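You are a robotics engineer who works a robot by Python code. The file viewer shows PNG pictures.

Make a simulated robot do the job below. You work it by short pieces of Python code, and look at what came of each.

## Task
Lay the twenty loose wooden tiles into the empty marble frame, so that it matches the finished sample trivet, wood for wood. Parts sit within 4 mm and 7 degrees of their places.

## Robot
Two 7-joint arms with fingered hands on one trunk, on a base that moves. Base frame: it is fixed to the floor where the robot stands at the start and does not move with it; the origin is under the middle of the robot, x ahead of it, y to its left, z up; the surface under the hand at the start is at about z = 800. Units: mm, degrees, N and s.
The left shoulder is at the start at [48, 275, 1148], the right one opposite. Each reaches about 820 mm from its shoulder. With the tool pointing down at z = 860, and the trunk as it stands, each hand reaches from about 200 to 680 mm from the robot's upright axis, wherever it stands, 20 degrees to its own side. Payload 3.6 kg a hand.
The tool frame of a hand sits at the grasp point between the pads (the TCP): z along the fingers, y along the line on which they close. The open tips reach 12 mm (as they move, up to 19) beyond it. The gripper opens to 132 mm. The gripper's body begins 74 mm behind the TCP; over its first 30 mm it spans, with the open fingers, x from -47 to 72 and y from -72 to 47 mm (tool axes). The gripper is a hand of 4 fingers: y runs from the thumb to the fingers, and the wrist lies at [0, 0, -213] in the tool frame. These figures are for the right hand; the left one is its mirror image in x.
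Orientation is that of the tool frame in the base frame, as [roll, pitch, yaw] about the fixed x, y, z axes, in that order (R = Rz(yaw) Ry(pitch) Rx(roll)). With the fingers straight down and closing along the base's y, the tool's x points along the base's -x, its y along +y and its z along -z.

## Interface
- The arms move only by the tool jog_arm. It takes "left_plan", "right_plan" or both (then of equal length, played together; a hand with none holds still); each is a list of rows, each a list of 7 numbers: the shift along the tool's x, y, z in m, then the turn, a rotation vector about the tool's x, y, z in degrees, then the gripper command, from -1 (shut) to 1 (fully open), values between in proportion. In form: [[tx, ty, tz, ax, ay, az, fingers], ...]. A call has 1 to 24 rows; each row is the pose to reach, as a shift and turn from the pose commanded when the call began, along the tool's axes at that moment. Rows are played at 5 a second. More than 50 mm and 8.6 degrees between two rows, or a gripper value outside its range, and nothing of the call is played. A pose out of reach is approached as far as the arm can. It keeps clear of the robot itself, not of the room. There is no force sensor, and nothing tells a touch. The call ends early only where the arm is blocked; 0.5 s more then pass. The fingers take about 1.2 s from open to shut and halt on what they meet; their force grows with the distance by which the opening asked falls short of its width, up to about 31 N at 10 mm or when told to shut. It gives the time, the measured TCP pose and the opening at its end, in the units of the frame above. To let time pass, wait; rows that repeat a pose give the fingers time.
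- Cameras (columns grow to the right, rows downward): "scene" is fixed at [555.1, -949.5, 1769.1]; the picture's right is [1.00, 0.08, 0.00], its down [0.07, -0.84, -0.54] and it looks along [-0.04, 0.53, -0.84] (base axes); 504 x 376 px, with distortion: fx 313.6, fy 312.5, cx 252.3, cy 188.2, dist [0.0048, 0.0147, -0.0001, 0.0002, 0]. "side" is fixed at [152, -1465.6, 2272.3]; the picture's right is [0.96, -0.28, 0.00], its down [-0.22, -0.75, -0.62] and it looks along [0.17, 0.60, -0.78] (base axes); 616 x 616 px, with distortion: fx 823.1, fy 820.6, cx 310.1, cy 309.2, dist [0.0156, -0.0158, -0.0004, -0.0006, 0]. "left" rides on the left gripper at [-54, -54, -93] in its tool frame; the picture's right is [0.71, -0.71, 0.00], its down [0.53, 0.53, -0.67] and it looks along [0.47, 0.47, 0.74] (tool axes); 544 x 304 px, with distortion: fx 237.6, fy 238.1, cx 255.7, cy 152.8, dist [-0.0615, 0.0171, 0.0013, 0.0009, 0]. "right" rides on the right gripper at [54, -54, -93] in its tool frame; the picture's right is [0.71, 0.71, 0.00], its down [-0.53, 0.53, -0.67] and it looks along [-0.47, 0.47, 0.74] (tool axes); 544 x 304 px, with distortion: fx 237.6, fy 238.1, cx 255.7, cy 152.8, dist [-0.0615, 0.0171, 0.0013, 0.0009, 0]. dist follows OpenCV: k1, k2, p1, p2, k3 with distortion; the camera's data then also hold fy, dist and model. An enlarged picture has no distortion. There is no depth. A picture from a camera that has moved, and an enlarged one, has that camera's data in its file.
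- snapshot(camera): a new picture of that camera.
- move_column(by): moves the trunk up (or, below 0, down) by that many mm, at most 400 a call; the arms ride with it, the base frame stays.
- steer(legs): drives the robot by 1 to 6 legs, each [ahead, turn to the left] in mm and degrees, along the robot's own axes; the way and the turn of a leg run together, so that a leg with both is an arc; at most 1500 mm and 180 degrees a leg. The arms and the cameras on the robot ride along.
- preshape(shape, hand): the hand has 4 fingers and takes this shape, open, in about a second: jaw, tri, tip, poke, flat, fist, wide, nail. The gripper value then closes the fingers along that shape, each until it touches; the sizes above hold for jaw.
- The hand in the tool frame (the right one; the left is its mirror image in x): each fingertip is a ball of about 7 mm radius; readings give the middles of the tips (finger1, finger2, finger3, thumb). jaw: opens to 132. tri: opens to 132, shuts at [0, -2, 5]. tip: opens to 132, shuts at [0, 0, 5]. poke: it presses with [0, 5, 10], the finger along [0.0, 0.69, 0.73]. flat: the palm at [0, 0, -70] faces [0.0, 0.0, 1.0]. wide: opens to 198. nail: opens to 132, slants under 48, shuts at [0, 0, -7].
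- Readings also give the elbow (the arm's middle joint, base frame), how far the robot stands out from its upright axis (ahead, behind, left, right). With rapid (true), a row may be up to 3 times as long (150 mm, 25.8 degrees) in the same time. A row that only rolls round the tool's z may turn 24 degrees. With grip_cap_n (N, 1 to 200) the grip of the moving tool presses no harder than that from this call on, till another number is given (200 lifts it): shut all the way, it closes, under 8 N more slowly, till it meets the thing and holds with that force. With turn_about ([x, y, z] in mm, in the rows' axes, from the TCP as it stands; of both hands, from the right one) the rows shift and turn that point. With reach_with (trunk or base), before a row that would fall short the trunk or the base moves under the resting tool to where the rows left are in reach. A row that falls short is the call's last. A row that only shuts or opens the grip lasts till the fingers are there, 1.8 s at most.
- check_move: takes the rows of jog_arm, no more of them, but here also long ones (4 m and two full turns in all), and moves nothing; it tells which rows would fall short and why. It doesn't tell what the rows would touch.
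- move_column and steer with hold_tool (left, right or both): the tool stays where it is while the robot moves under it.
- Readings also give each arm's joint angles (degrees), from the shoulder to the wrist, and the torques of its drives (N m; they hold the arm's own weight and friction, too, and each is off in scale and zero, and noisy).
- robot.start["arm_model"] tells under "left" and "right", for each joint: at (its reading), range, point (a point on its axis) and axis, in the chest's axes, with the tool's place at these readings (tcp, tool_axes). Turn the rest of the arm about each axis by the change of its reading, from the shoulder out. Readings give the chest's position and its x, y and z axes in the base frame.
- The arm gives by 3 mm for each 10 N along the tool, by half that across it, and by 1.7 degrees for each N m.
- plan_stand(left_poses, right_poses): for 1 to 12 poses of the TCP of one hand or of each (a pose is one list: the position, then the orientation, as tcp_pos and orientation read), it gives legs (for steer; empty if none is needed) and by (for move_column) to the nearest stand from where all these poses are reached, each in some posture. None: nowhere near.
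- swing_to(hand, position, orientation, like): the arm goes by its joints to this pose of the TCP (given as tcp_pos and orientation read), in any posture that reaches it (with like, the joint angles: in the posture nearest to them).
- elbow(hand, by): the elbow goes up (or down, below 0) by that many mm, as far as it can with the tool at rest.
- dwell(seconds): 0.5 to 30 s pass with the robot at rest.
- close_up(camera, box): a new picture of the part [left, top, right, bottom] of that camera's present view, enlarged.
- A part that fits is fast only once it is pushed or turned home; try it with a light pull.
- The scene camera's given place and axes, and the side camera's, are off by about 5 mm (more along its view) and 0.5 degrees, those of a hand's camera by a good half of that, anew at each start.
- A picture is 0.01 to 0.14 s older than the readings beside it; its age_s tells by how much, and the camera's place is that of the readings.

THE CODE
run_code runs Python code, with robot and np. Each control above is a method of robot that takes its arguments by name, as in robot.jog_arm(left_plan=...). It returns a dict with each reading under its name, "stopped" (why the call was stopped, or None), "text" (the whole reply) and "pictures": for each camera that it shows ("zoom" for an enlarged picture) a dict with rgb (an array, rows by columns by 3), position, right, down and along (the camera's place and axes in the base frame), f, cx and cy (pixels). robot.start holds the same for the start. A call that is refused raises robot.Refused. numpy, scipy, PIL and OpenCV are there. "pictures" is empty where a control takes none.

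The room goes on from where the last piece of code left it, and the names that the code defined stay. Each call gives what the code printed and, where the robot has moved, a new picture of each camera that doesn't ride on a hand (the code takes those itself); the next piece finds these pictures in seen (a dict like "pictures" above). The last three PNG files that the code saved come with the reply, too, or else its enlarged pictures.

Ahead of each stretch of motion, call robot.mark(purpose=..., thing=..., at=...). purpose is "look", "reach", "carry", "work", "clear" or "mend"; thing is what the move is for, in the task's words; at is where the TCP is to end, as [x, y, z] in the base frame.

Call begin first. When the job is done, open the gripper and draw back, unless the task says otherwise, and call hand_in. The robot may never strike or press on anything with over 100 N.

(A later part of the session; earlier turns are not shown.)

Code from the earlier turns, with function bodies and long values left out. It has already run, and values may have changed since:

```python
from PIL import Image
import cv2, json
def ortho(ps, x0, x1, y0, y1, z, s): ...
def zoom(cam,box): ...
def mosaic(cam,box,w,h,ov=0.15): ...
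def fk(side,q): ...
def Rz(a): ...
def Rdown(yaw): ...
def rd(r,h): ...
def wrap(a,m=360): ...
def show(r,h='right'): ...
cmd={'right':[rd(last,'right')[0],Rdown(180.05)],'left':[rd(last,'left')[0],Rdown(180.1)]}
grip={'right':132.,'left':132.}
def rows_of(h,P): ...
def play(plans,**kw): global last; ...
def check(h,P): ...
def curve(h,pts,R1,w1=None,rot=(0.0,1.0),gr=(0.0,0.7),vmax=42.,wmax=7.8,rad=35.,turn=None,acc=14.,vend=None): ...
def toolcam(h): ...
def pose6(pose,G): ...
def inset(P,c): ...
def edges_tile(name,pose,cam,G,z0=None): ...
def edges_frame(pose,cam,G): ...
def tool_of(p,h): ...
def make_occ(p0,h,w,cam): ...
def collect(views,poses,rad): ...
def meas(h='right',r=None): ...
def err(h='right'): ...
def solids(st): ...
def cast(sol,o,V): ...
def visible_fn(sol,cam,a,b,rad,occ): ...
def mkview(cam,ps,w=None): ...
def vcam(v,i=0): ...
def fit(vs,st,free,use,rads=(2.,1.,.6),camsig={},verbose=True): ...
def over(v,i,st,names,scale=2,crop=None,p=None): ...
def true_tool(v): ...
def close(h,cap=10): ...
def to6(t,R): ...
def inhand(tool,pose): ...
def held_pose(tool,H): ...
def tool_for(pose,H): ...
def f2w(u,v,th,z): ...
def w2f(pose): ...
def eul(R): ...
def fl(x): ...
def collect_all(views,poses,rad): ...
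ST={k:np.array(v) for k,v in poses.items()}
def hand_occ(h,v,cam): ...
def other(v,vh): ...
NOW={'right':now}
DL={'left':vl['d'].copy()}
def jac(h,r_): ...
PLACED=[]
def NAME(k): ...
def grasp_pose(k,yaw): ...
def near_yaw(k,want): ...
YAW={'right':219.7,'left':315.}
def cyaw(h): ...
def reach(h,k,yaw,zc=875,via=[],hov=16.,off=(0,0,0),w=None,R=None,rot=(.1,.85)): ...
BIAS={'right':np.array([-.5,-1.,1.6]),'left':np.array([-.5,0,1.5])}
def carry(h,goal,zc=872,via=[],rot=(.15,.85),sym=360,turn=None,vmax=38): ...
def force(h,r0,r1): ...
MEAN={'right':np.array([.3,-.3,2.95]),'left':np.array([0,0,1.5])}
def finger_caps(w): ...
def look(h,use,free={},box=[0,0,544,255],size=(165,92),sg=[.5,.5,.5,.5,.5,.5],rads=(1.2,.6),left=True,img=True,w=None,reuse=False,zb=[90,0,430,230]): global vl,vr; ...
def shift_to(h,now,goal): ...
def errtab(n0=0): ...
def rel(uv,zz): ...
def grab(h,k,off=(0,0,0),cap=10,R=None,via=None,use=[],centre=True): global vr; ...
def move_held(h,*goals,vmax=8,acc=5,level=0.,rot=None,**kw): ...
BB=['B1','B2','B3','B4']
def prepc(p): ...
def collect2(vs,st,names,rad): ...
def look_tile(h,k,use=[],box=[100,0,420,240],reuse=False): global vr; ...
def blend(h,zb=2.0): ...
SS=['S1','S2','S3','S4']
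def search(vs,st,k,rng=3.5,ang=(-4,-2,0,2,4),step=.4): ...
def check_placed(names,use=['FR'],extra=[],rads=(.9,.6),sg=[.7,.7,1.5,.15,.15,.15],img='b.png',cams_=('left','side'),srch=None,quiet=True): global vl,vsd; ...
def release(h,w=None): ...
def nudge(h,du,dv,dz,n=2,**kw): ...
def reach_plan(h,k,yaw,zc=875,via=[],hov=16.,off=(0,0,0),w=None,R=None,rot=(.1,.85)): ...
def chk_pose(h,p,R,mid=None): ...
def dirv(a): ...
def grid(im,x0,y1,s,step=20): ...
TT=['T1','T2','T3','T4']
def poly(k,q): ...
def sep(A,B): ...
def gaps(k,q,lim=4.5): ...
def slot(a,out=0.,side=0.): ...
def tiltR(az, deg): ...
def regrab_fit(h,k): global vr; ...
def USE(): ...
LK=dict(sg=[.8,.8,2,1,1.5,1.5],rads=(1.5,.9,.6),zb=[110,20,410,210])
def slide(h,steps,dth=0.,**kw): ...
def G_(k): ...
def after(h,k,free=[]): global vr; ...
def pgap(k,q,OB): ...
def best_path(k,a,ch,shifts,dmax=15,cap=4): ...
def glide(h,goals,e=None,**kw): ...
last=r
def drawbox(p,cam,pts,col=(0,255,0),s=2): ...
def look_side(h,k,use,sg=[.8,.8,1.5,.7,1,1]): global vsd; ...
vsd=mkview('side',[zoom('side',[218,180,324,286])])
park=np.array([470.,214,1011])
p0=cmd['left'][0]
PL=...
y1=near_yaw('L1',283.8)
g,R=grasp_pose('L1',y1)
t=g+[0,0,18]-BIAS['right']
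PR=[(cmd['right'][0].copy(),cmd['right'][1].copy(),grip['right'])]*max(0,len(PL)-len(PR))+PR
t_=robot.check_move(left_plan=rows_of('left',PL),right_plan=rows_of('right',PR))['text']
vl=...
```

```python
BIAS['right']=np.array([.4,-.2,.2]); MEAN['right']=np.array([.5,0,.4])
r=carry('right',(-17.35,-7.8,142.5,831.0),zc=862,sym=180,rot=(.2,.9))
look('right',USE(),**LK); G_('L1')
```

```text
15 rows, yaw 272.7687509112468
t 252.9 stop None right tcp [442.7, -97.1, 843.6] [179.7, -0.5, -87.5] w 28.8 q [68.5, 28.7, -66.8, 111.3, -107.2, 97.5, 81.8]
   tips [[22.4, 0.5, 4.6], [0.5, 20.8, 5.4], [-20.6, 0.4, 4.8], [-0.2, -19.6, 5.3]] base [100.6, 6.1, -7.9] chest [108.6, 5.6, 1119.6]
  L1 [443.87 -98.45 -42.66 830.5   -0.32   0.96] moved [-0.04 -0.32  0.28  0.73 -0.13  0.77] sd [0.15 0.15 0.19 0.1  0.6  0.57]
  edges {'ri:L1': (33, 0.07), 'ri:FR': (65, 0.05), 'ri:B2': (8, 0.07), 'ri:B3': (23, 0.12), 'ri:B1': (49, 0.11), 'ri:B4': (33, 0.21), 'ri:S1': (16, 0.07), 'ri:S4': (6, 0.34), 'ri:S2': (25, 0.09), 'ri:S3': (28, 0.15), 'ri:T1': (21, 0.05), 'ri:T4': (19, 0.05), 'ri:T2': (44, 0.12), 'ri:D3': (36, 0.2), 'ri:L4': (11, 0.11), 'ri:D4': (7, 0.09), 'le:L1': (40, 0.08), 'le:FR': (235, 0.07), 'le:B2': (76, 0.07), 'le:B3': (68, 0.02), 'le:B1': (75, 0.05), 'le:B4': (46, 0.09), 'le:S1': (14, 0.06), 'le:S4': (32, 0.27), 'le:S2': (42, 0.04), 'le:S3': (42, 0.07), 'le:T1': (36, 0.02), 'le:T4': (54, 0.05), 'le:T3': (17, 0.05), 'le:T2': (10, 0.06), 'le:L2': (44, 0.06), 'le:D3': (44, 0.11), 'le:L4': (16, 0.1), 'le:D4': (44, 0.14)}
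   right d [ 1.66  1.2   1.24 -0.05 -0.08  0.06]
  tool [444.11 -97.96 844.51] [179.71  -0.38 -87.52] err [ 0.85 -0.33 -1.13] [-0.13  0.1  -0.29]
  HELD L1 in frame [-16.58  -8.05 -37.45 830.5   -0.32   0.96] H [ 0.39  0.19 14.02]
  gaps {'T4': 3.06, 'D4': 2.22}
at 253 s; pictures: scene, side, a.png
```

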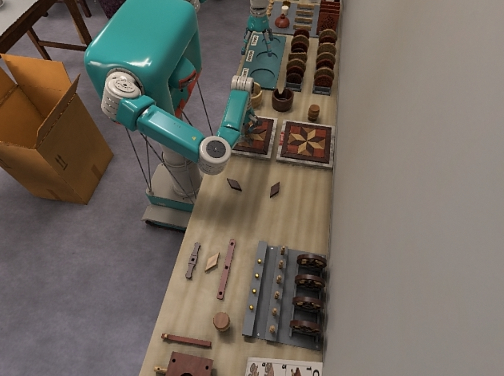

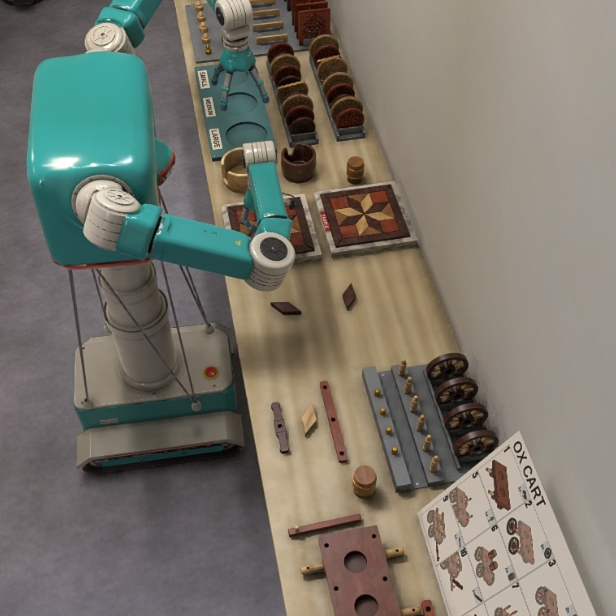

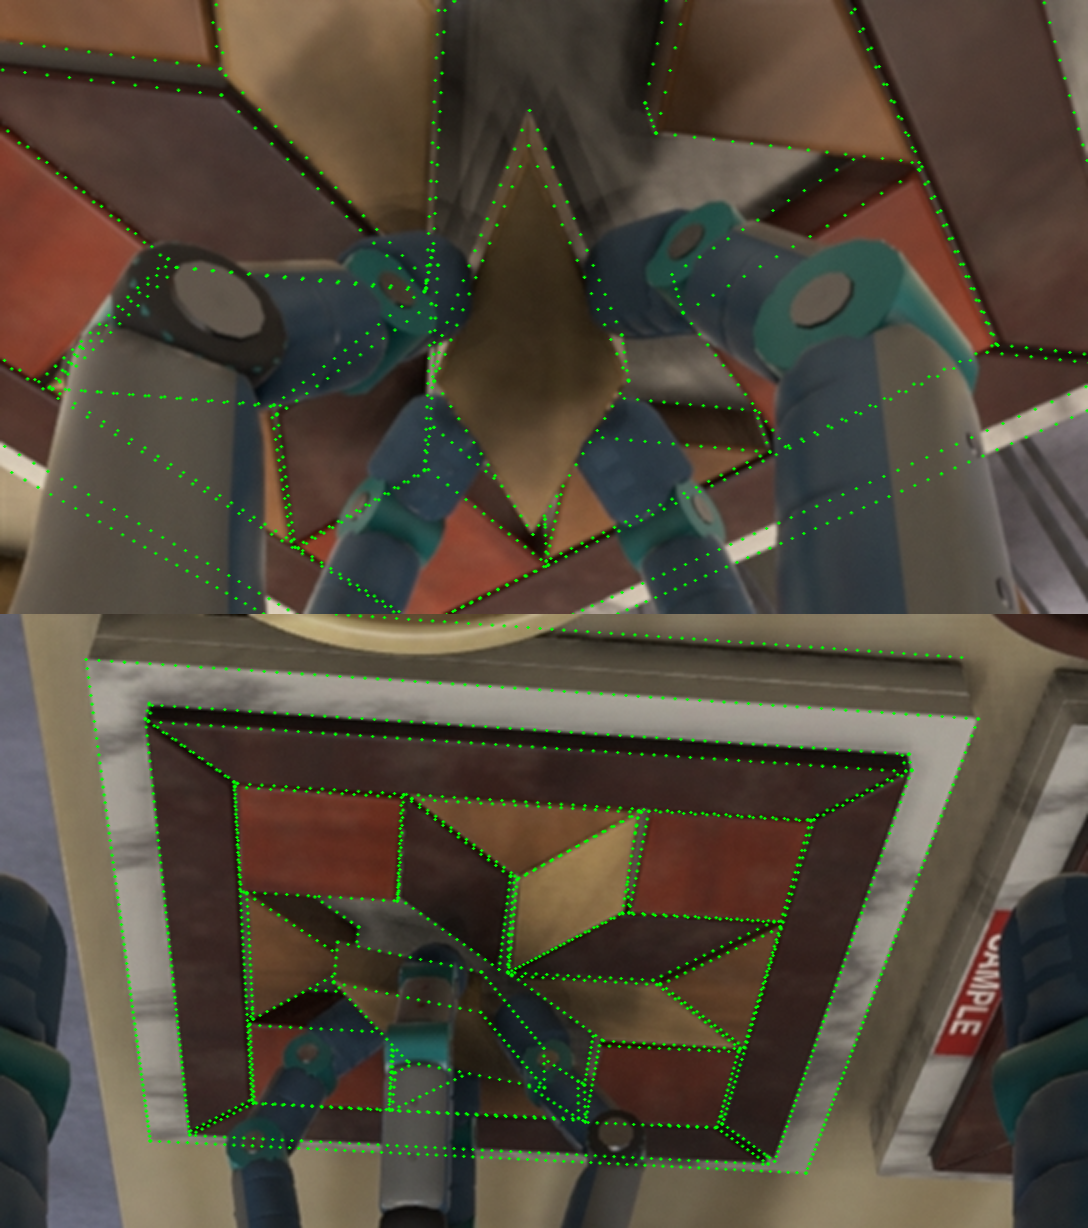

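```python
cur=NOW['right'][0]-cmd['right'][0]; e=np.r_[.7*cur[:2]+.3*np.array([.5,0]),-0.1]; print(cur,e)
z=826.1
path=[(-17.2,-7.9,142.5,828.6),(-17.6,-7.5,142.5,826.7),(-19.0,-5.7,142.5,z),(-21.2,-2.9,143,z),(-23.6,0.3,145,z),(-26.0,3.7,149.5,z),(-28.4,7.0,154,z),(-31.3,10.2,156.7,z),(-34.2,13.0,157.5,z),(-36.2,14.8,157.5,z),(-37.0,15.5,157.5,z)]
for g_ in path: print(g_,{o:float(v) for o,v in gaps('L1',g_,3).items()})
r0=last
glide('right',path,e=e,grip_cap_n=4)
print(force('right',r0,last))
look('right',[o for o in USE() if o not in('T4',)],**LK); G_('L1')
```

```text
[ 0.85 -0.33 -1.13] [ 0.75 -0.23 -0.1 ]
(-17.2, -7.9, 142.5, 828.6) {'T4': 2.62, 'D4': 2.54}
(-17.6, -7.5, 142.5, 826.7) {'T4': 2.47, 'D4': 2.54}
(-19.0, -5.7, 142.5, 826.1) {'T4': 2.16, 'D4': 2.27}
(-21.2, -2.9, 143, 826.1) {'T4': 1.53, 'D4': 1.87}
(-23.6, 0.3, 145, 826.1) {'T4': 0.73, 'D4': 1.4}
(-26.0, 3.7, 149.5, 826.1) {'T4': -0.02, 'D4': 0.96}
(-28.4, 7.0, 154, 826.1) {'T4': -0.27, 'D4': 0.69}
(-31.3, 10.2, 156.7, 826.1) {'T4': -0.36, 'L2': 2.16, 'D3': 2.42, 'L4': 2.16, 'D4': 0.75}
(-34.2, 13.0, 157.5, 826.1) {'S3': 2.89, 'T4': -0.44, 'L2': 1.82, 'D3': 2.09, 'L4': 1.8, 'D4': 0.83}
(-36.2, 14.8, 157.5, 826.1) {'B1': 1.55, 'S3': 1.08, 'T4': -0.58, 'L2': 1.97, 'D3': 2.23, 'L4': 1.97, 'D4': 0.97}
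(-37.0, 15.5, 157.5, 826.1) {'B1': 0.75, 'S3': 0.38, 'T4': -0.65, 'L2': 2.72, 'D3': 2.3, 'L4': 2.05, 'D4': 1.04}
11 rows; w 28.6 tips [[22.4, 0.5, 4.6], [0.5, 20.8, 5.4], [-19.2, 0.2, 5.4], [-0.1, -21.2, 5.0]]
[-1.21  0.34 -2.37]
  L1 [427.14 -72.61 -27.95 825.83  -0.31   0.52] moved [-0.12 -0.07 -0.01 -0.16  0.1  -0.24] sd [0.17 0.13 0.2  0.12 0.59 0.45]
  edges {'ri:L1': (35, 0.07), 'ri:FR': (60, 0.04), 'ri:B3': (17, 0.07), 'ri:B1': (31, 0.06), 'ri:B4': (32, 0.19), 'ri:S1': (45, 0.02), 'ri:S2': (19, 0.2), 'ri:S3': (9, 0.75), 'ri:T3': (15, 0.15), 'ri:T2': (25, 0.04), 'ri:L2': (50, 0.23), 'ri:D3': (24, 0.24), 'ri:L4': (14, 0.07), 'ri:D4': (21, 0.16), 'le:L1': (19, 0.1), 'le:FR': (226, 0.07), 'le:B2': (76, 0.05), 'le:B3': (68, 0.04), 'le:B1': (60, 0.05), 'le:B4': (37, 0.1), 'le:S1': (10, 0.06), 'le:S4': (51, 0.11), 'le:S2': (42, 0.08), 'le:S3': (33, 0.11), 'le:T1': (36, 0.21), 'le:T3': (17, 0.26), 'le:T2': (19, 0.07), 'le:L2': (38, 0.39), 'le:D3': (40, 0.19), 'le:L4': (13, 0.44), 'le:D4': (26, 0.4)}
   right d [ 0.28  0.15  0.52 -0.09 -0.02 -0.04]
  tool [427.33 -72.04 840.  ] [179.85  -0.27 -72.81] err [ 2.27  0.39 -0.21] [-0.25 -0.15 -0.52]
  HELD L1 in frame [-35.59  16.16 -22.74 825.83  -0.31   0.52] H [ 0.43  0.31 14.18]
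  gaps {'B1': 2.22, 'S3': -0.42, 'T4': 0.79, 'L2': 1.36, 'D3': 0.99, 'L4': 1.36, 'D4': -0.36}
at 256 s; pictures: scene, side, a.png
```

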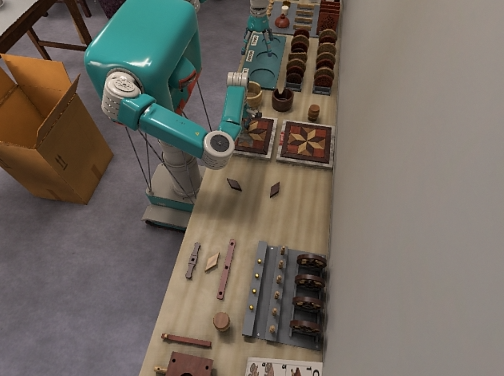

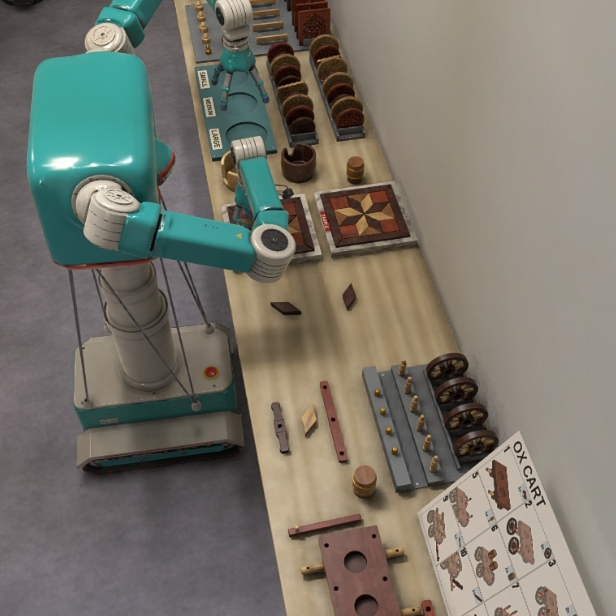

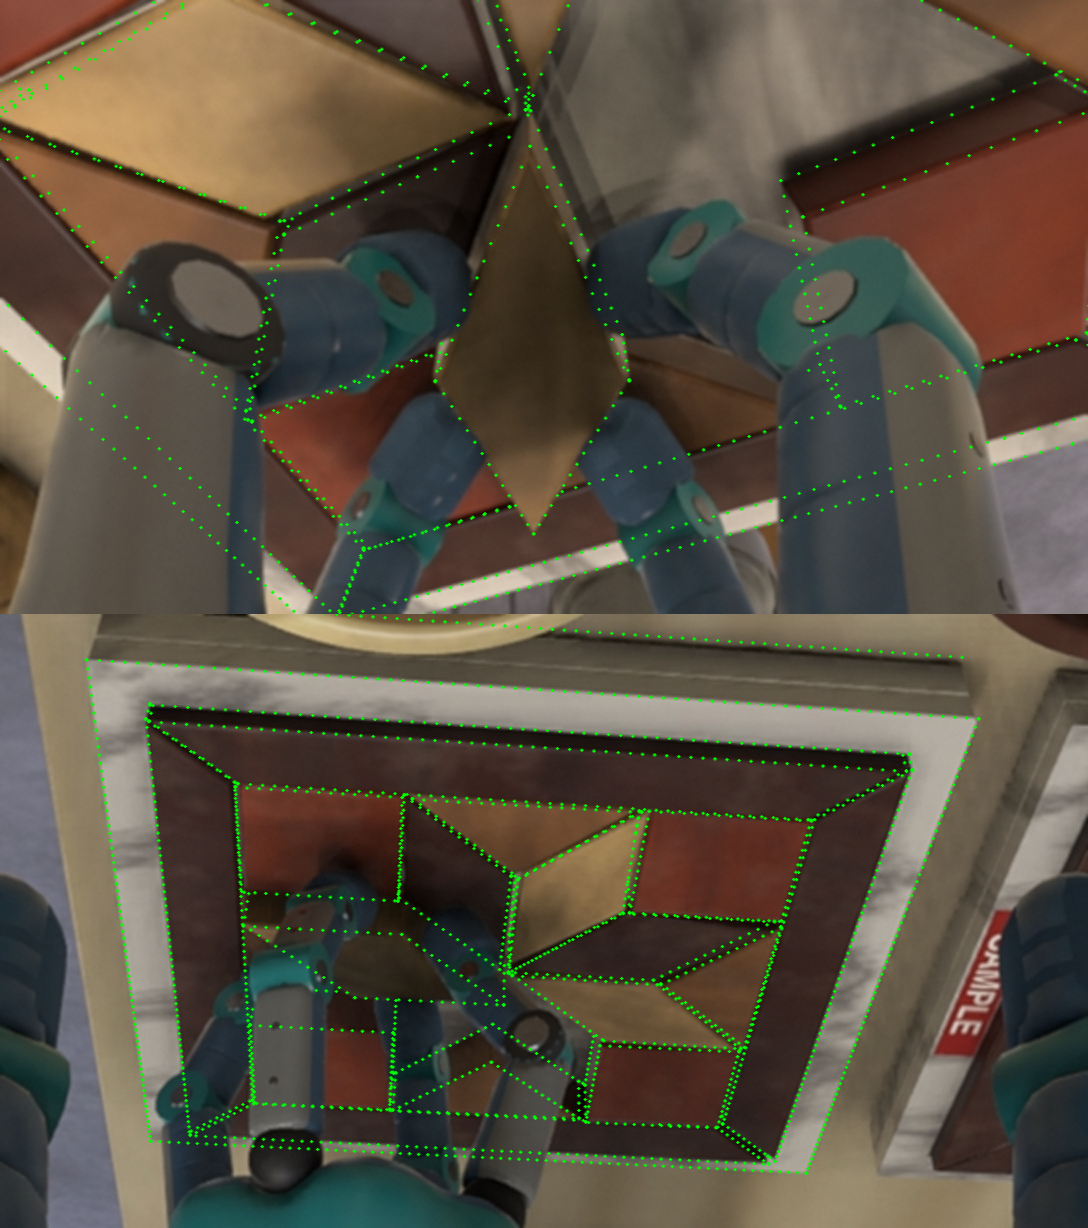

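```python
release('right',34)
after('right','L1',[])
Image.fromarray(cv2.resize(zoom('left',[190,155,320,238])['rgb'],None,fx=2,fy=2,interpolation=cv2.INTER_CUBIC)).save('b.png')
```

```text
t 256.7 w 33.4 [[24.3, 0.4, 5.0], [0.0, 22.3, 4.9], [-21.1, 0.1, 4.8], [0.4, -23.4, 5.7]]
(array([0.6, 0.3]), 1)
  PLACED L1 [-34.98  16.57 -21.5  814.68   0.01  -0.01]
  gaps {'B1': 2.52, 'S3': -0.59, 'T4': 0.93, 'L2': 0.43, 'D3': 0.82, 'L4': 2.55, 'D4': -1.72}
at 257 s; pictures: scene, side, c.png, b.png
```

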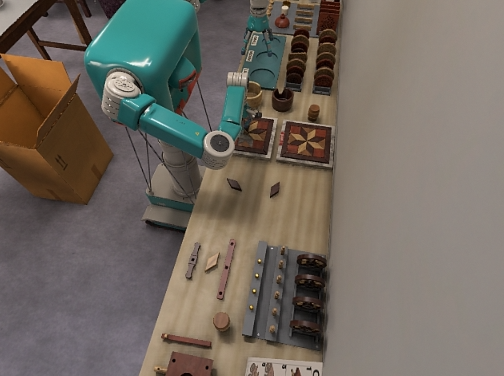

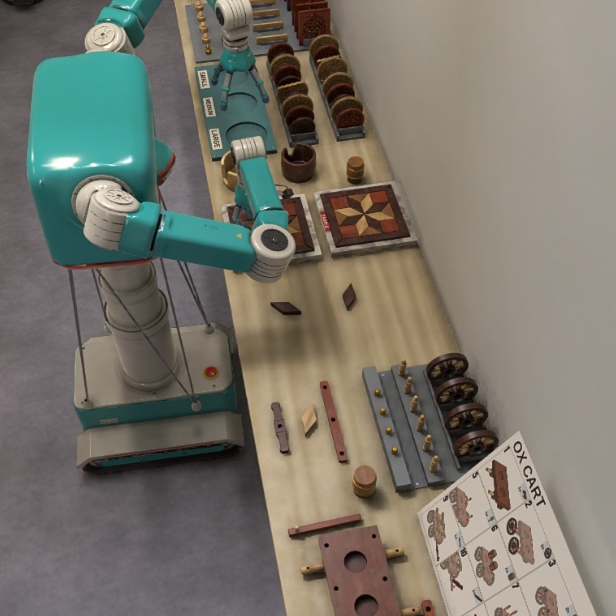

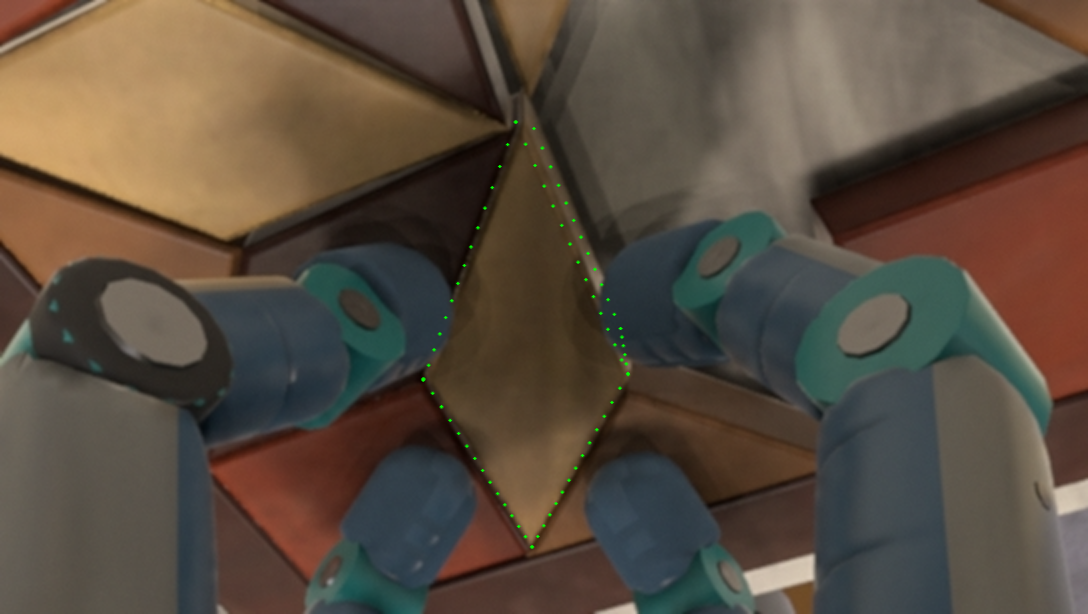

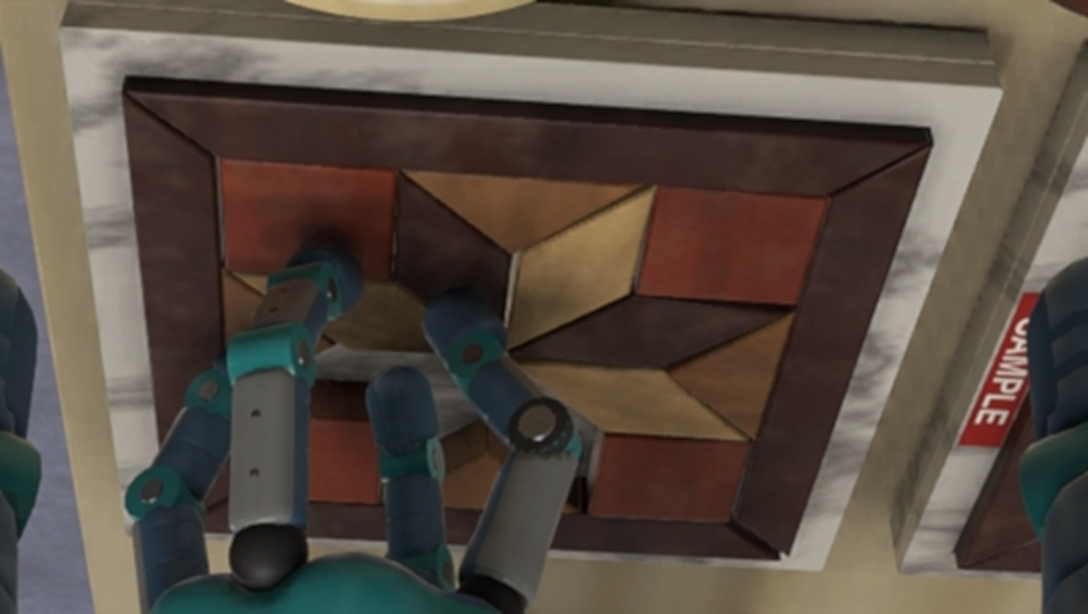

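```python
y2=near_yaw('D2',380.5); BIAS['right']=np.array([.4,-.2,0.])
P=reach_plan('right','D2',y2,zc=864,hov=18,rot=(.12,.92)); t=check('right',P); print(y2,len(P),t)
if t.startswith('every'):
    r=reach('right','D2',y2,zc=864,hov=18,rot=(.12,.92))
    look_tile('right','D2',use=[])
    RH=['L2','D3','L4','D4','L1']
    check_placed(TT+SS+RH,use=['FR']+BB,srch=[],rads=(1.4,1.0,.7,.5),cams_=('left',))
    Image.fromarray(cv2.resize(zoom('side',[218,180,324,286])['rgb'],None,fx=1.7,fy=1.7,interpolation=cv2.INTER_CUBIC)).save('c.png')
```

```text
380.4836013733594 18 every row is in reach
right fingertips at the last pose, as now bent (base frame): [[604.0, -332.0, 830.0], [590.0, -362.0, 830.0], [562.0, -347.0, 830.0], [574.0, -318.0, 830.0]]
18 rows
t 260.9 stop None right tcp [583.9, -339.9, 834.9] [179.8, 0.3, 19.9] w 45.1 q [68.9, 52.6, -67.8, 83.6, -97.5, 83.9, -73.5]
   tips [[29.8, -0.5, 5.6], [-0.1, 29.2, 5.6], [-28.7, -0.3, 5.3], [-0.1, -29.7, 5.0]] base [100.6, 6.1, -7.9] chest [108.6, 5.6, 1119.6]
  D2 [ 584.36 -338.79   65.55] moved [1.09 0.84 0.07] sd [0.39 0.41 0.19]
  edges {'ri:D2': (58, 0.03)}
   right d [-0.36  1.   -0.08 -0.09 -0.02 -0.  ]
  tool [ 584.79 -338.62  835.75] [179.84   0.29  19.95] err [1.93 0.81 0.15]
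  PLACED T1 [ 62.47  -1.31  89.73 814.68   0.03   0.01]
  PLACED T2 [ -0.89 -62.29   0.97 814.65  -0.    -0.09]
  PLACED T3 [ -0.07  61.82 179.62 814.75  -0.01   0.01]
  PLACED T4 [-62.8    3.1  -90.07 814.76  -0.17   0.  ]
  PLACED S1 [-51.59 -51.21   0.4  814.72  -0.03  -0.05]
  PLACED S2 [ 51.15  51.51  -0.48 814.6    0.12  -0.09]
  PLACED S3 [-51.7   50.91   0.65 814.84  -0.13  -0.16]
  PLACED S4 [ 50.3  -51.92  89.88 814.93  -0.53   0.4 ]
  PLACED L2 [ 14.78  37.38  65.92 814.66  -0.2    0.01]
  PLACED D3 [ 35.26  16.87  22.85 815.    -0.14  -0.14]
  PLACED L4 [ 35.75 -14.99 -23.98 814.76  -0.01  -0.02]
  PLACED D4 [-15.74  36.93 113.2  814.85  -0.12  -0.07]
  PLACED L1 [-35.37  15.99 -22.28 814.71   0.02  -0.01]
at 261 s; pictures: scene, side, a.png, b.png, c.png
```

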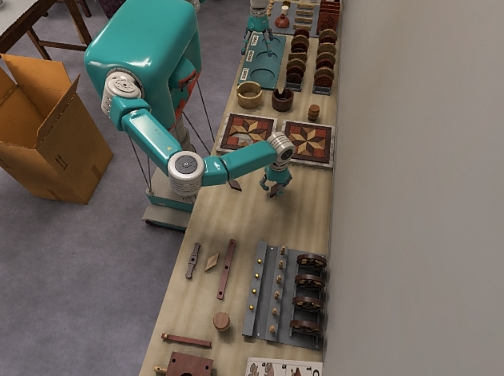

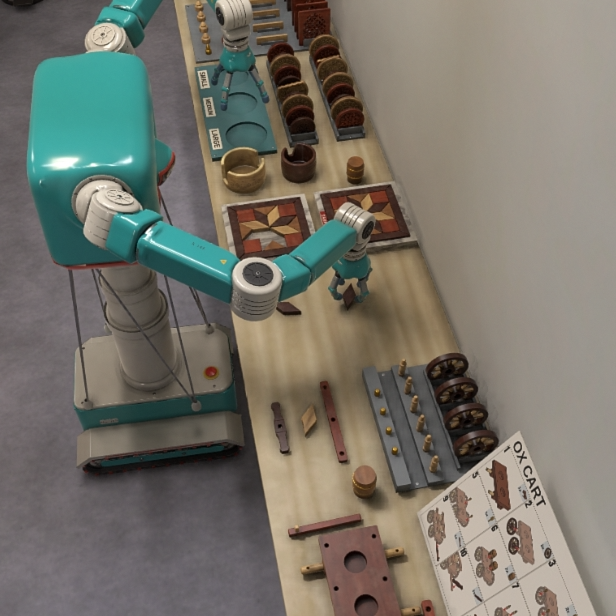

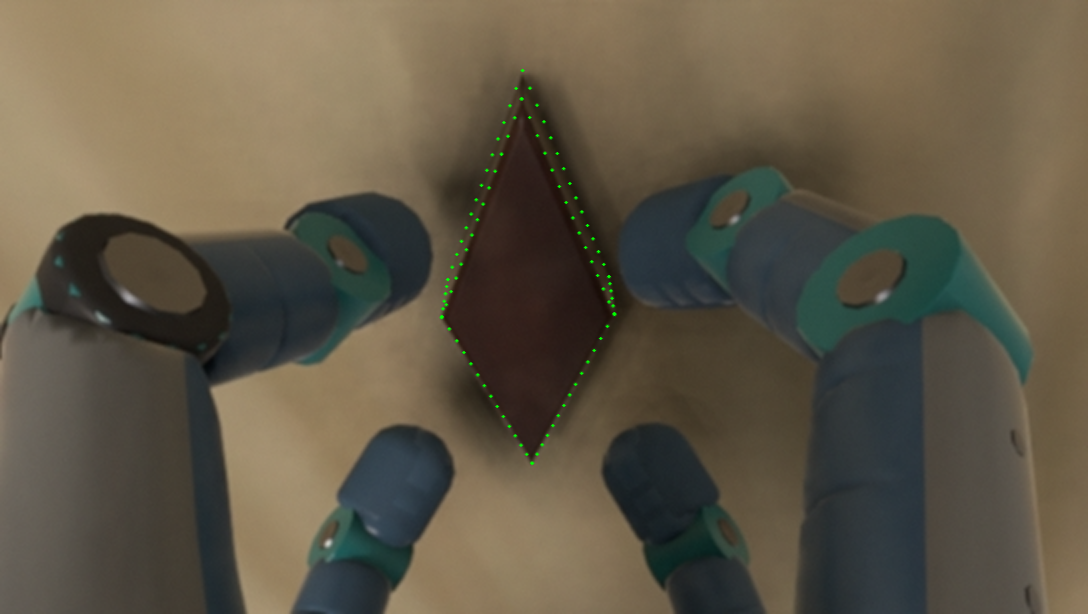

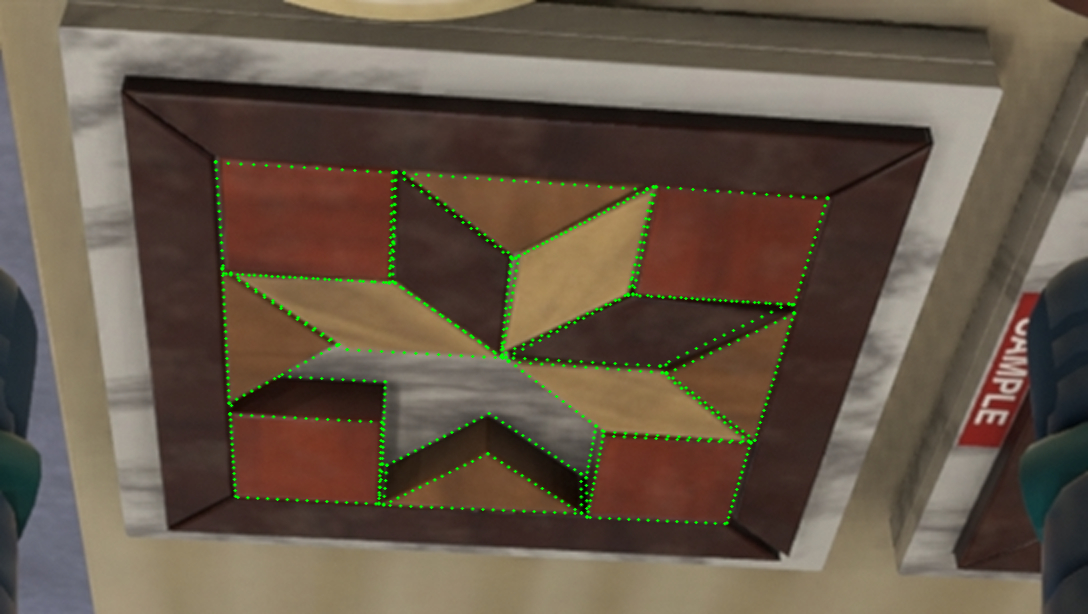

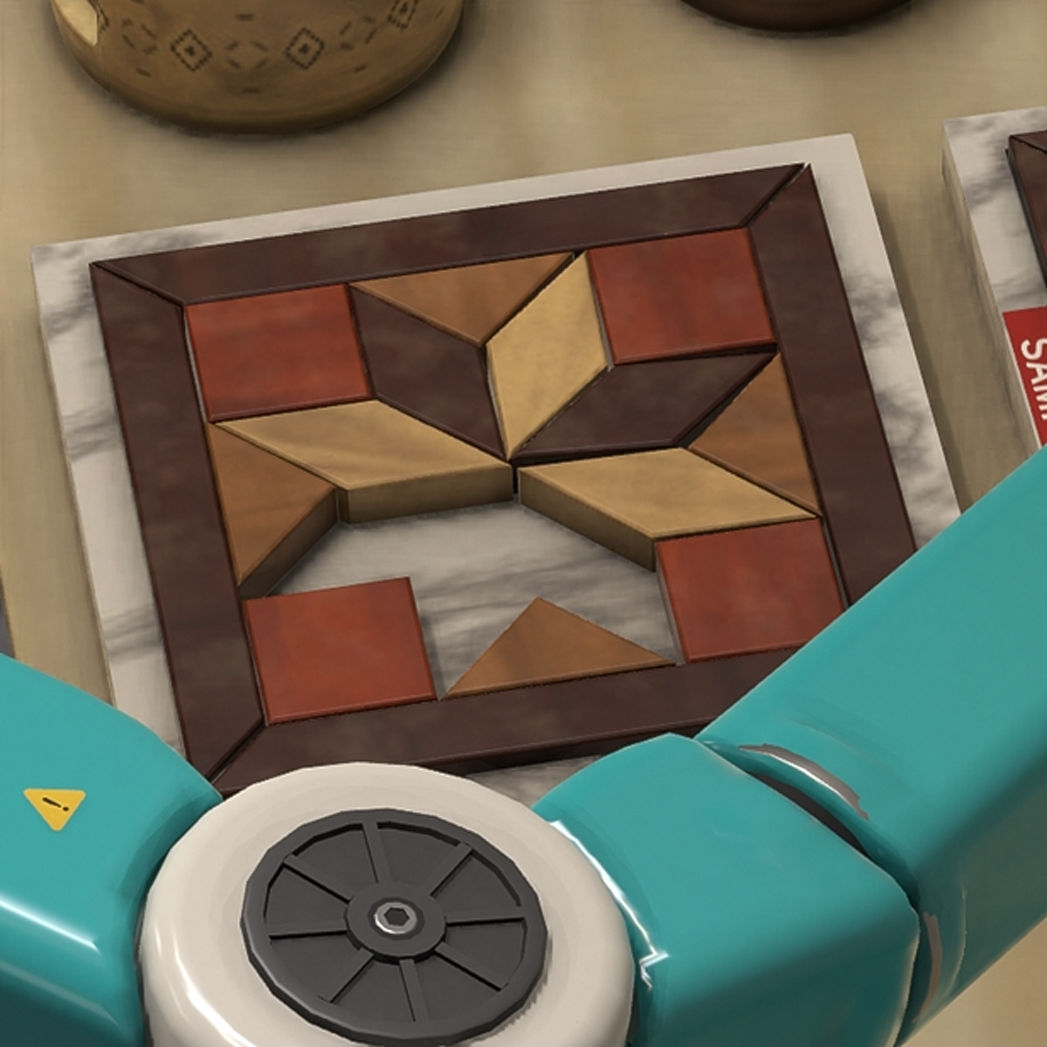

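```python
def arm_occ(h,cam,r=None):
    r=r or last; ch=np.array(r['chest axes']).T; cp=np.array(r['chest position']); _,_,pts=fk(h,np.array(r[h+'_joint angles']))
    W=[ch@p+cp for p in pts]; t,R=rd(r,h); el=np.array(r[h+'_elbow']); wr=t+R@[0,0,-213]
    C=[(W[1],el,62),(el,el,72),(el,wr,50),(wr,t+R@[0,0,-90],52)]+[(R@a+t,R@b+t,rr) for a,b,rr in finger_caps(r[h+'_gripper_width'])]+[(R@np.array([20.,-20,-110])*1+t,R@np.array([60.,-60,-103])+t,20)]
    P=np.array([a+(b-a)*s for a,b,_ in C for s in np.linspace(0,1,14)]); rs=np.repeat([c[2] for c in C],14); D=P-cam; dn=np.linalg.norm(D,axis=1)
    def occ(X):
        v=X-cam; L=np.linalg.norm(v); al=D@(v/L); return bool(np.any((np.sqrt(np.maximum(dn**2-al**2,0))<rs)&(al<L+8)))
    return occ
def survey(names,rads=(.9,.7,.5),cams=('left','side','scene'),sg=[.8,.8,1.5,.05,.05,.05]):
    global vl,vsd,vsc
    vs=[]
    vl=mkview('left',mosaic('left',[188,152,322,240],90,50),132); vl['d']=DL['left'].copy(); vl['w']=None; vl['occ']=arm_occ('right',vcam(vl)['position'])
    fit([vl],ST,{},['FR'],rads=(2,.8),verbose=False); vs.append(vl)
    if 'side' in cams: vsd=mkview('side',[zoom('side',[218,180,324,286])]); vsd['occ']=arm_occ('right',vcam(vsd)['position']); vs.append(vsd)
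    if 'scene' in cams: vsc=mkview('scene',[zoom('scene',[205,105,289,168])]); vsc['occ']=arm_occ('right',vcam(vsc)['position']); vs.append(vsc)
    for k in names: ST[k][3:]=[814.68,0,0]
    fit(vs,ST,{k:sg for k in names},[o for o in USE() if o not in names],rads=rads,verbose=False)
    for v in vs: print(v['cam'],v['d'])
    for k in names:
        q=w2f(ST[k]); n=nominal(k,q); print('  ',k,q[:3],'off %.1f mm %.1f deg'%(np.linalg.norm(q[:2]-n[:2]),wrap(q[2]-n[2],{'S':90,'T':360}.get(k[0],180))),{o:float(v) for o,v in gaps(k,q,3.).items()})
    return vs
def nominal(k,q):
    a=np.degrees(np.arctan2(q[1],q[0]))
    if k[0]=='S': return np.r_[np.sign(q[:2])*50.7,0]
    if k[0] in 'BT': a=90*np.round(a/90); return np.r_[dirv(a)[:2]*(82.2 if k[0]=='B' else 61.7),a+90]
    return slot(45*np.round((a-22.5)/45)+22.5)
vs=survey(TT+SS+RH)
im1=ortho([vcam(vl,i) for i in range(len(vl['ps']))],355,570,-200,15,828.2,5); im2=ortho([vcam(vsd)],355,570,-200,15,828.2,5)
def draw_tops(im,x0,y1,s,names,col=(0,255,0)):
    im=im.copy()
    for k in names:
        P=poly(k,ST[k])
        for a,b in zip(P,np.roll(P,-1,0)):
            for t in np.linspace(0,1,int(np.linalg.norm(b-a)/2.5)):
                u=a+(b-a)*t; cv2.circle(im,(int(round(((u[0]-x0)*s-.5)*16)),int(round(((y1-u[1])*s-.5)*16))),12,col,-1,cv2.LINE_AA,4)
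    return im
Image.fromarray(draw_tops(im1,355,15,5,PLACED)).save('a.png'); Image.fromarray(draw_tops(im2,355,15,5,PLACED)).save('b.png')
```

```text
left [ 1.91  0.33 -0.1  -0.04  0.1   0.05]
side [-0.08  0.07 -0.17  0.   -0.   -0.  ]
scene [ 0.    0.02 -0.21  0.    0.   -0.  ]
   T1 [62.27 -1.82 89.49] off 1.9 mm -0.5 deg {'B2': 0.56, 'S4': 1.01, 'L4': 0.06}
   T2 [ -1.05 -62.22   0.71] off 1.2 mm 0.7 deg {'B4': 0.06, 'S1': 1.04, 'S4': 1.85}
   T3 [ -0.03  62.08 178.49] off 0.4 mm -1.5 deg {'B3': 0.19, 'S2': 1.54, 'S3': 2.63, 'L2': -0.14, 'D4': 0.21}
   T4 [-62.58   3.95 -89.98] off 4.0 mm 0.0 deg {'B1': 0.35, 'S3': -1.84, 'L1': -0.28}
   S1 [-51.37 -51.19   0.24] off 0.8 mm 0.2 deg {'B1': 0.42, 'B4': 0.12, 'T2': 1.04}
   S2 [51.05 51.64 -0.15] off 1.0 mm -0.1 deg {'B2': 0.98, 'B3': 0.26, 'T3': 1.54, 'L2': 0.04, 'D3': -0.64}
   S3 [-51.76  50.87  -0.03] off 1.1 mm -0.0 deg {'B3': 1.15, 'B1': 0.26, 'T4': -1.84, 'T3': 2.63, 'D4': 1.61, 'L1': -0.22}
   S4 [ 50.38 -52.06  89.66] off 1.4 mm -0.3 deg {'B2': 1.54, 'B4': -0.05, 'T1': 1.01, 'T2': 1.85, 'L4': 1.36}
   L2 [14.82 37.7  65.54] off 1.9 mm -2.0 deg {'B3': 0.49, 'S2': 0.04, 'T3': -0.14, 'D3': -0.31, 'D4': 0.2, 'L1': 0.8}
   D3 [34.92 17.07 22.7 ] off 2.4 mm 0.2 deg {'B2': 2.91, 'S2': -0.64, 'L2': -0.31, 'L4': 2.02, 'D4': 1.11, 'L1': 0.84}
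   L4 [ 35.64 -14.87 -23.98] off 0.2 mm -1.5 deg {'B2': 2.49, 'S4': 1.36, 'T1': 0.06, 'D3': 2.02, 'D4': 2.19, 'L1': 1.23}
   D4 [-15.04  36.79 111.78] off 1.0 mm -0.7 deg {'B3': 0.75, 'S3': 1.61, 'T3': 0.21, 'L2': 0.2, 'D3': 1.11, 'L4': 2.19, 'L1': -0.48}
   L1 [-35.26  16.01 -22.27] off 1.3 mm 0.2 deg {'B1': 2.43, 'S3': -0.22, 'T4': -0.28, 'L2': 0.8, 'D3': 0.84, 'L4': 1.23, 'D4': -0.48}
at 261 s; pictures: a.png, b.png
```

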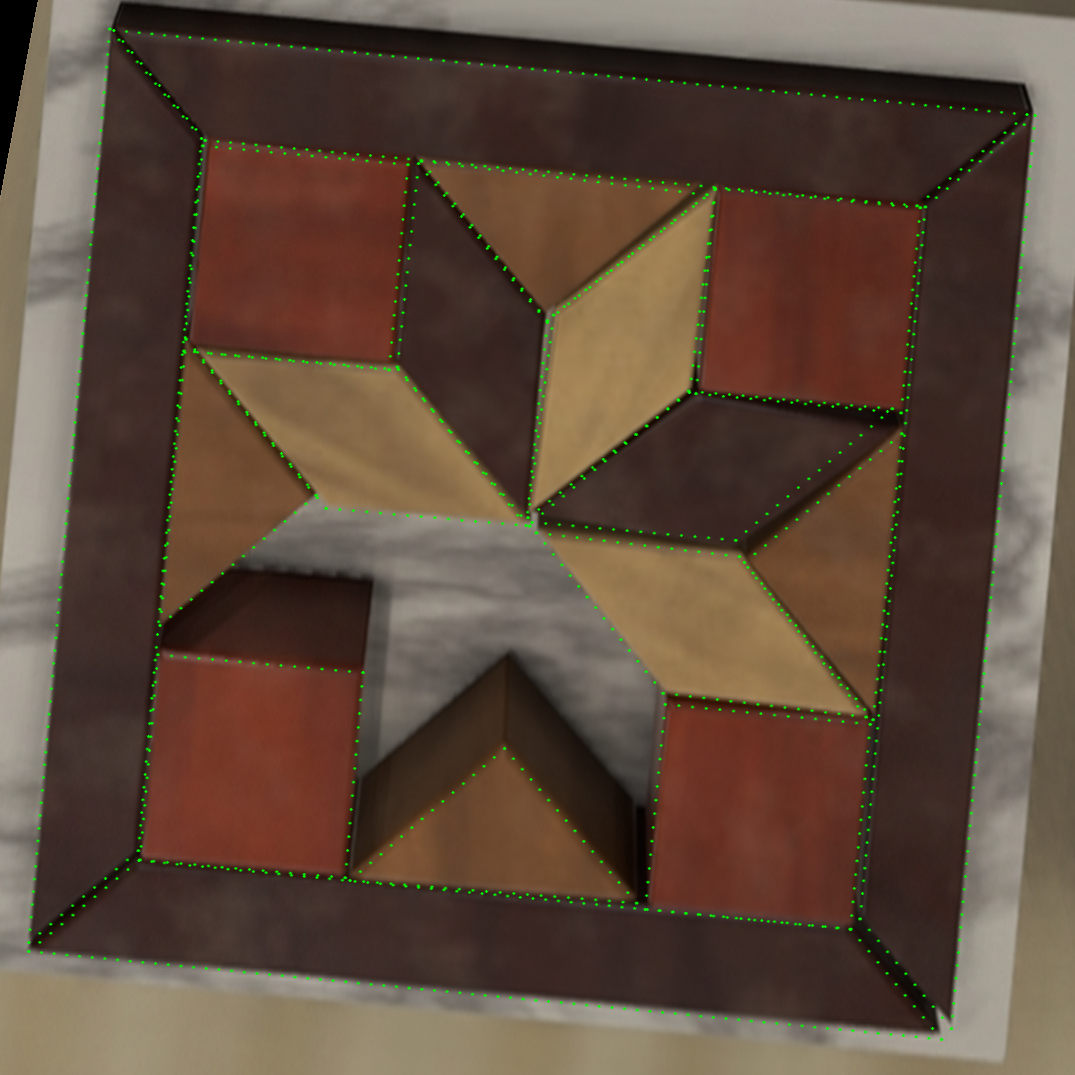

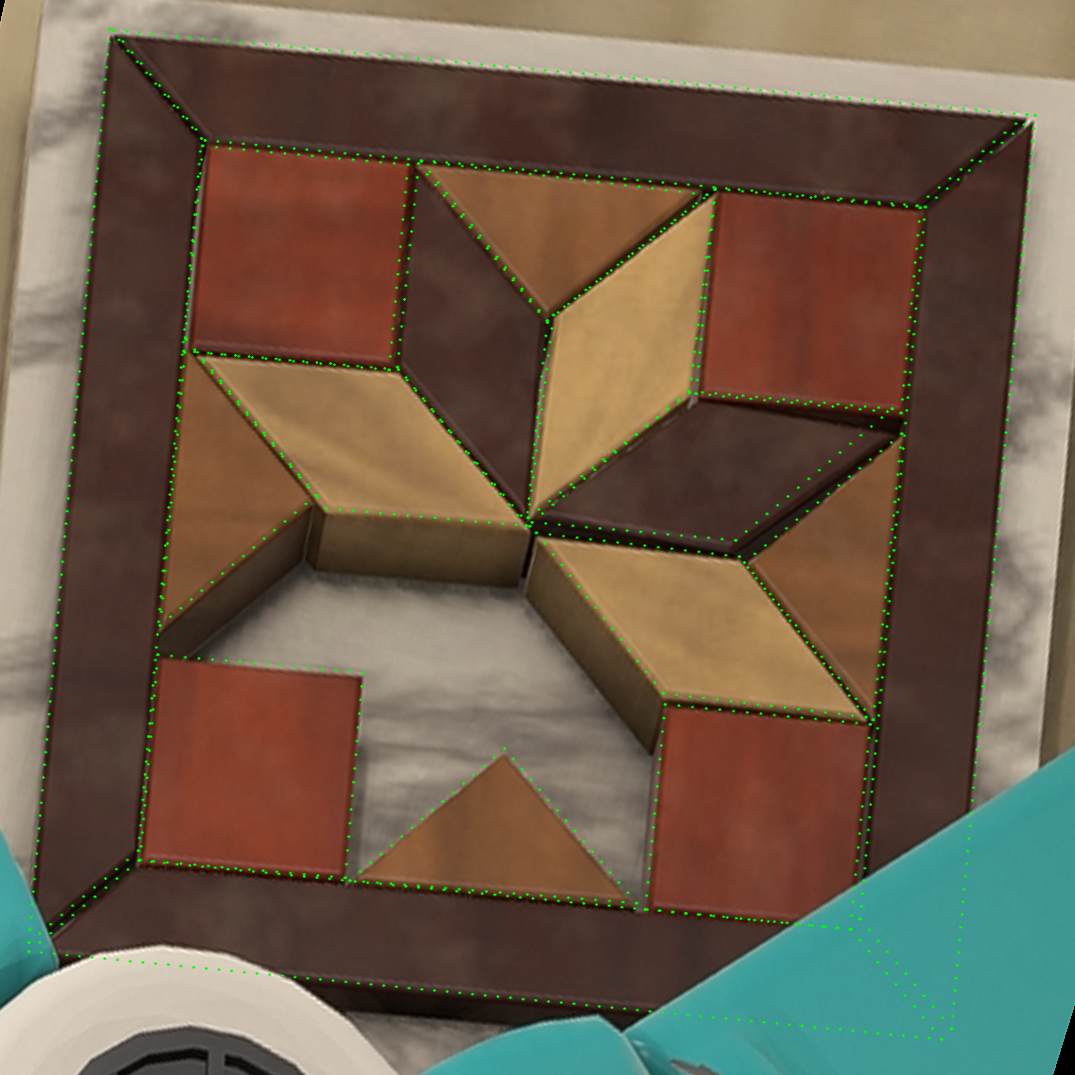

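```python
ST['D3']=f2w(36.2,15.8,19.3,814.68); ST['S3']=f2w(-50.7,51.3,0,814.68); ST['T4']=f2w(-62.8,3.6,-90,814.68)
fit(vs,ST,{k:[.4,.4,.8,.05,.05,.05] for k in ['D3','S3','T4']},[o for o in USE() if o not in ['D3','S3','T4']],rads=(.5,.4),verbose=False)
for k in ['D3','S3','T4']: print(k,w2f(ST[k]),gaps(k,w2f(ST[k]),3))
Image.fromarray(draw_tops(im1,355,15,5,PLACED)[100:950,120:960]).save('a.png')
blend('right',0.3); print(NOW['right'][0]); grab('right','D2',off=(0,0,.4),cap=5); regrab_fit('right','D2')
print('err',NOW['right'][0]-cmd['right'][0])
QP=best_path('D2',202.5,180,[0,1,2,3,4,6],dmax=3)
```

```text
D3 [ 35.47  15.61  17.38 814.75  -0.01   0.  ] {'B2': np.float64(1.16), 'S2': np.float64(0.56), 'T1': np.float64(0.46), 'L2': np.float64(-0.56), 'L4': np.float64(1.21), 'D4': np.float64(0.43), 'L1': np.float64(1.69)}
S3 [-51.47  50.91   0.22 814.69  -0.     0.  ] {'B3': np.float64(1.02), 'B1': np.float64(0.59), 'T4': np.float64(-1.54), 'T3': np.float64(2.44), 'D4': np.float64(1.23), 'L1': np.float64(-0.09)}
T4 [-62.58   3.89 -89.92 814.76  -0.    -0.  ] {'B1': np.float64(0.37), 'S3': np.float64(-1.54), 'L1': np.float64(-0.21)}
[ 584.79 -338.62  835.72]
4 rows; at grasp [-1.16  1.26 -1.27]
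t 263.2 stop None right tcp [582.4, -338.0, 817.1] [180.0, 0.3, 20.4] w 29.0 q [67.4, 51.7, -68.6, 82.8, -98.7, 82.1, -74.2]
   tips [[21.1, 0.0, 4.8], [-0.4, 21.2, 5.5], [-21.0, 0.4, 5.4], [0.4, -20.5, 5.4]] base [100.6, 6.1, -7.9] chest [108.6, 5.6, 1119.6]
  D2 [ 583.69 -337.99   64.53  802.02   -0.03    0.02] moved [-0.01 -0.19 -1.02  0.02 -0.03  0.02] sd [0.46 0.52 0.21 0.1  0.19 0.2 ]
  edges {'ri:D2': (36, 0.04)}
   right d [-0.01 -0.24  0.21  0.02  0.   -0.  ]
  H [-0.31  0.47 14.4 ] tool [ 583.87 -337.39  816.41]
(array([-0.3, -0.6]), 0)
  D2 [ 583.59 -338.22   64.53  802.01   -0.04    0.02] moved [ 0.2   0.37 -0.    0.01 -0.04  0.02] sd [0.46 0.52 0.21 0.1  0.19 0.2 ]
  edges {'ri:D2': (38, 0.04)}
   right d [-0.   -0.1   0.24  0.01  0.    0.  ]
  H [-0.39  0.54 14.49] tool [ 583.82 -337.52  816.5 ]
err [ 0.82  1.76 -1.38]
0 lat -0.75 [-36.77 -14.48 203.54] gap 1.09
1 lat -0.75 [-35.77 -14.49 202.73] gap 1.59
2 lat -0.73 [-34.77 -14.5  201.1 ] gap 1.45
3 lat -0.59 [-33.77 -14.64 199.5 ] gap 1.24
4 lat -0.13 [-32.77 -15.1  199.5 ] gap 0.83
6 lat 0.80 [-30.77 -16.03 199.5 ] gap 0.02
at 263 s; pictures: scene, side, a.png, b.png
```

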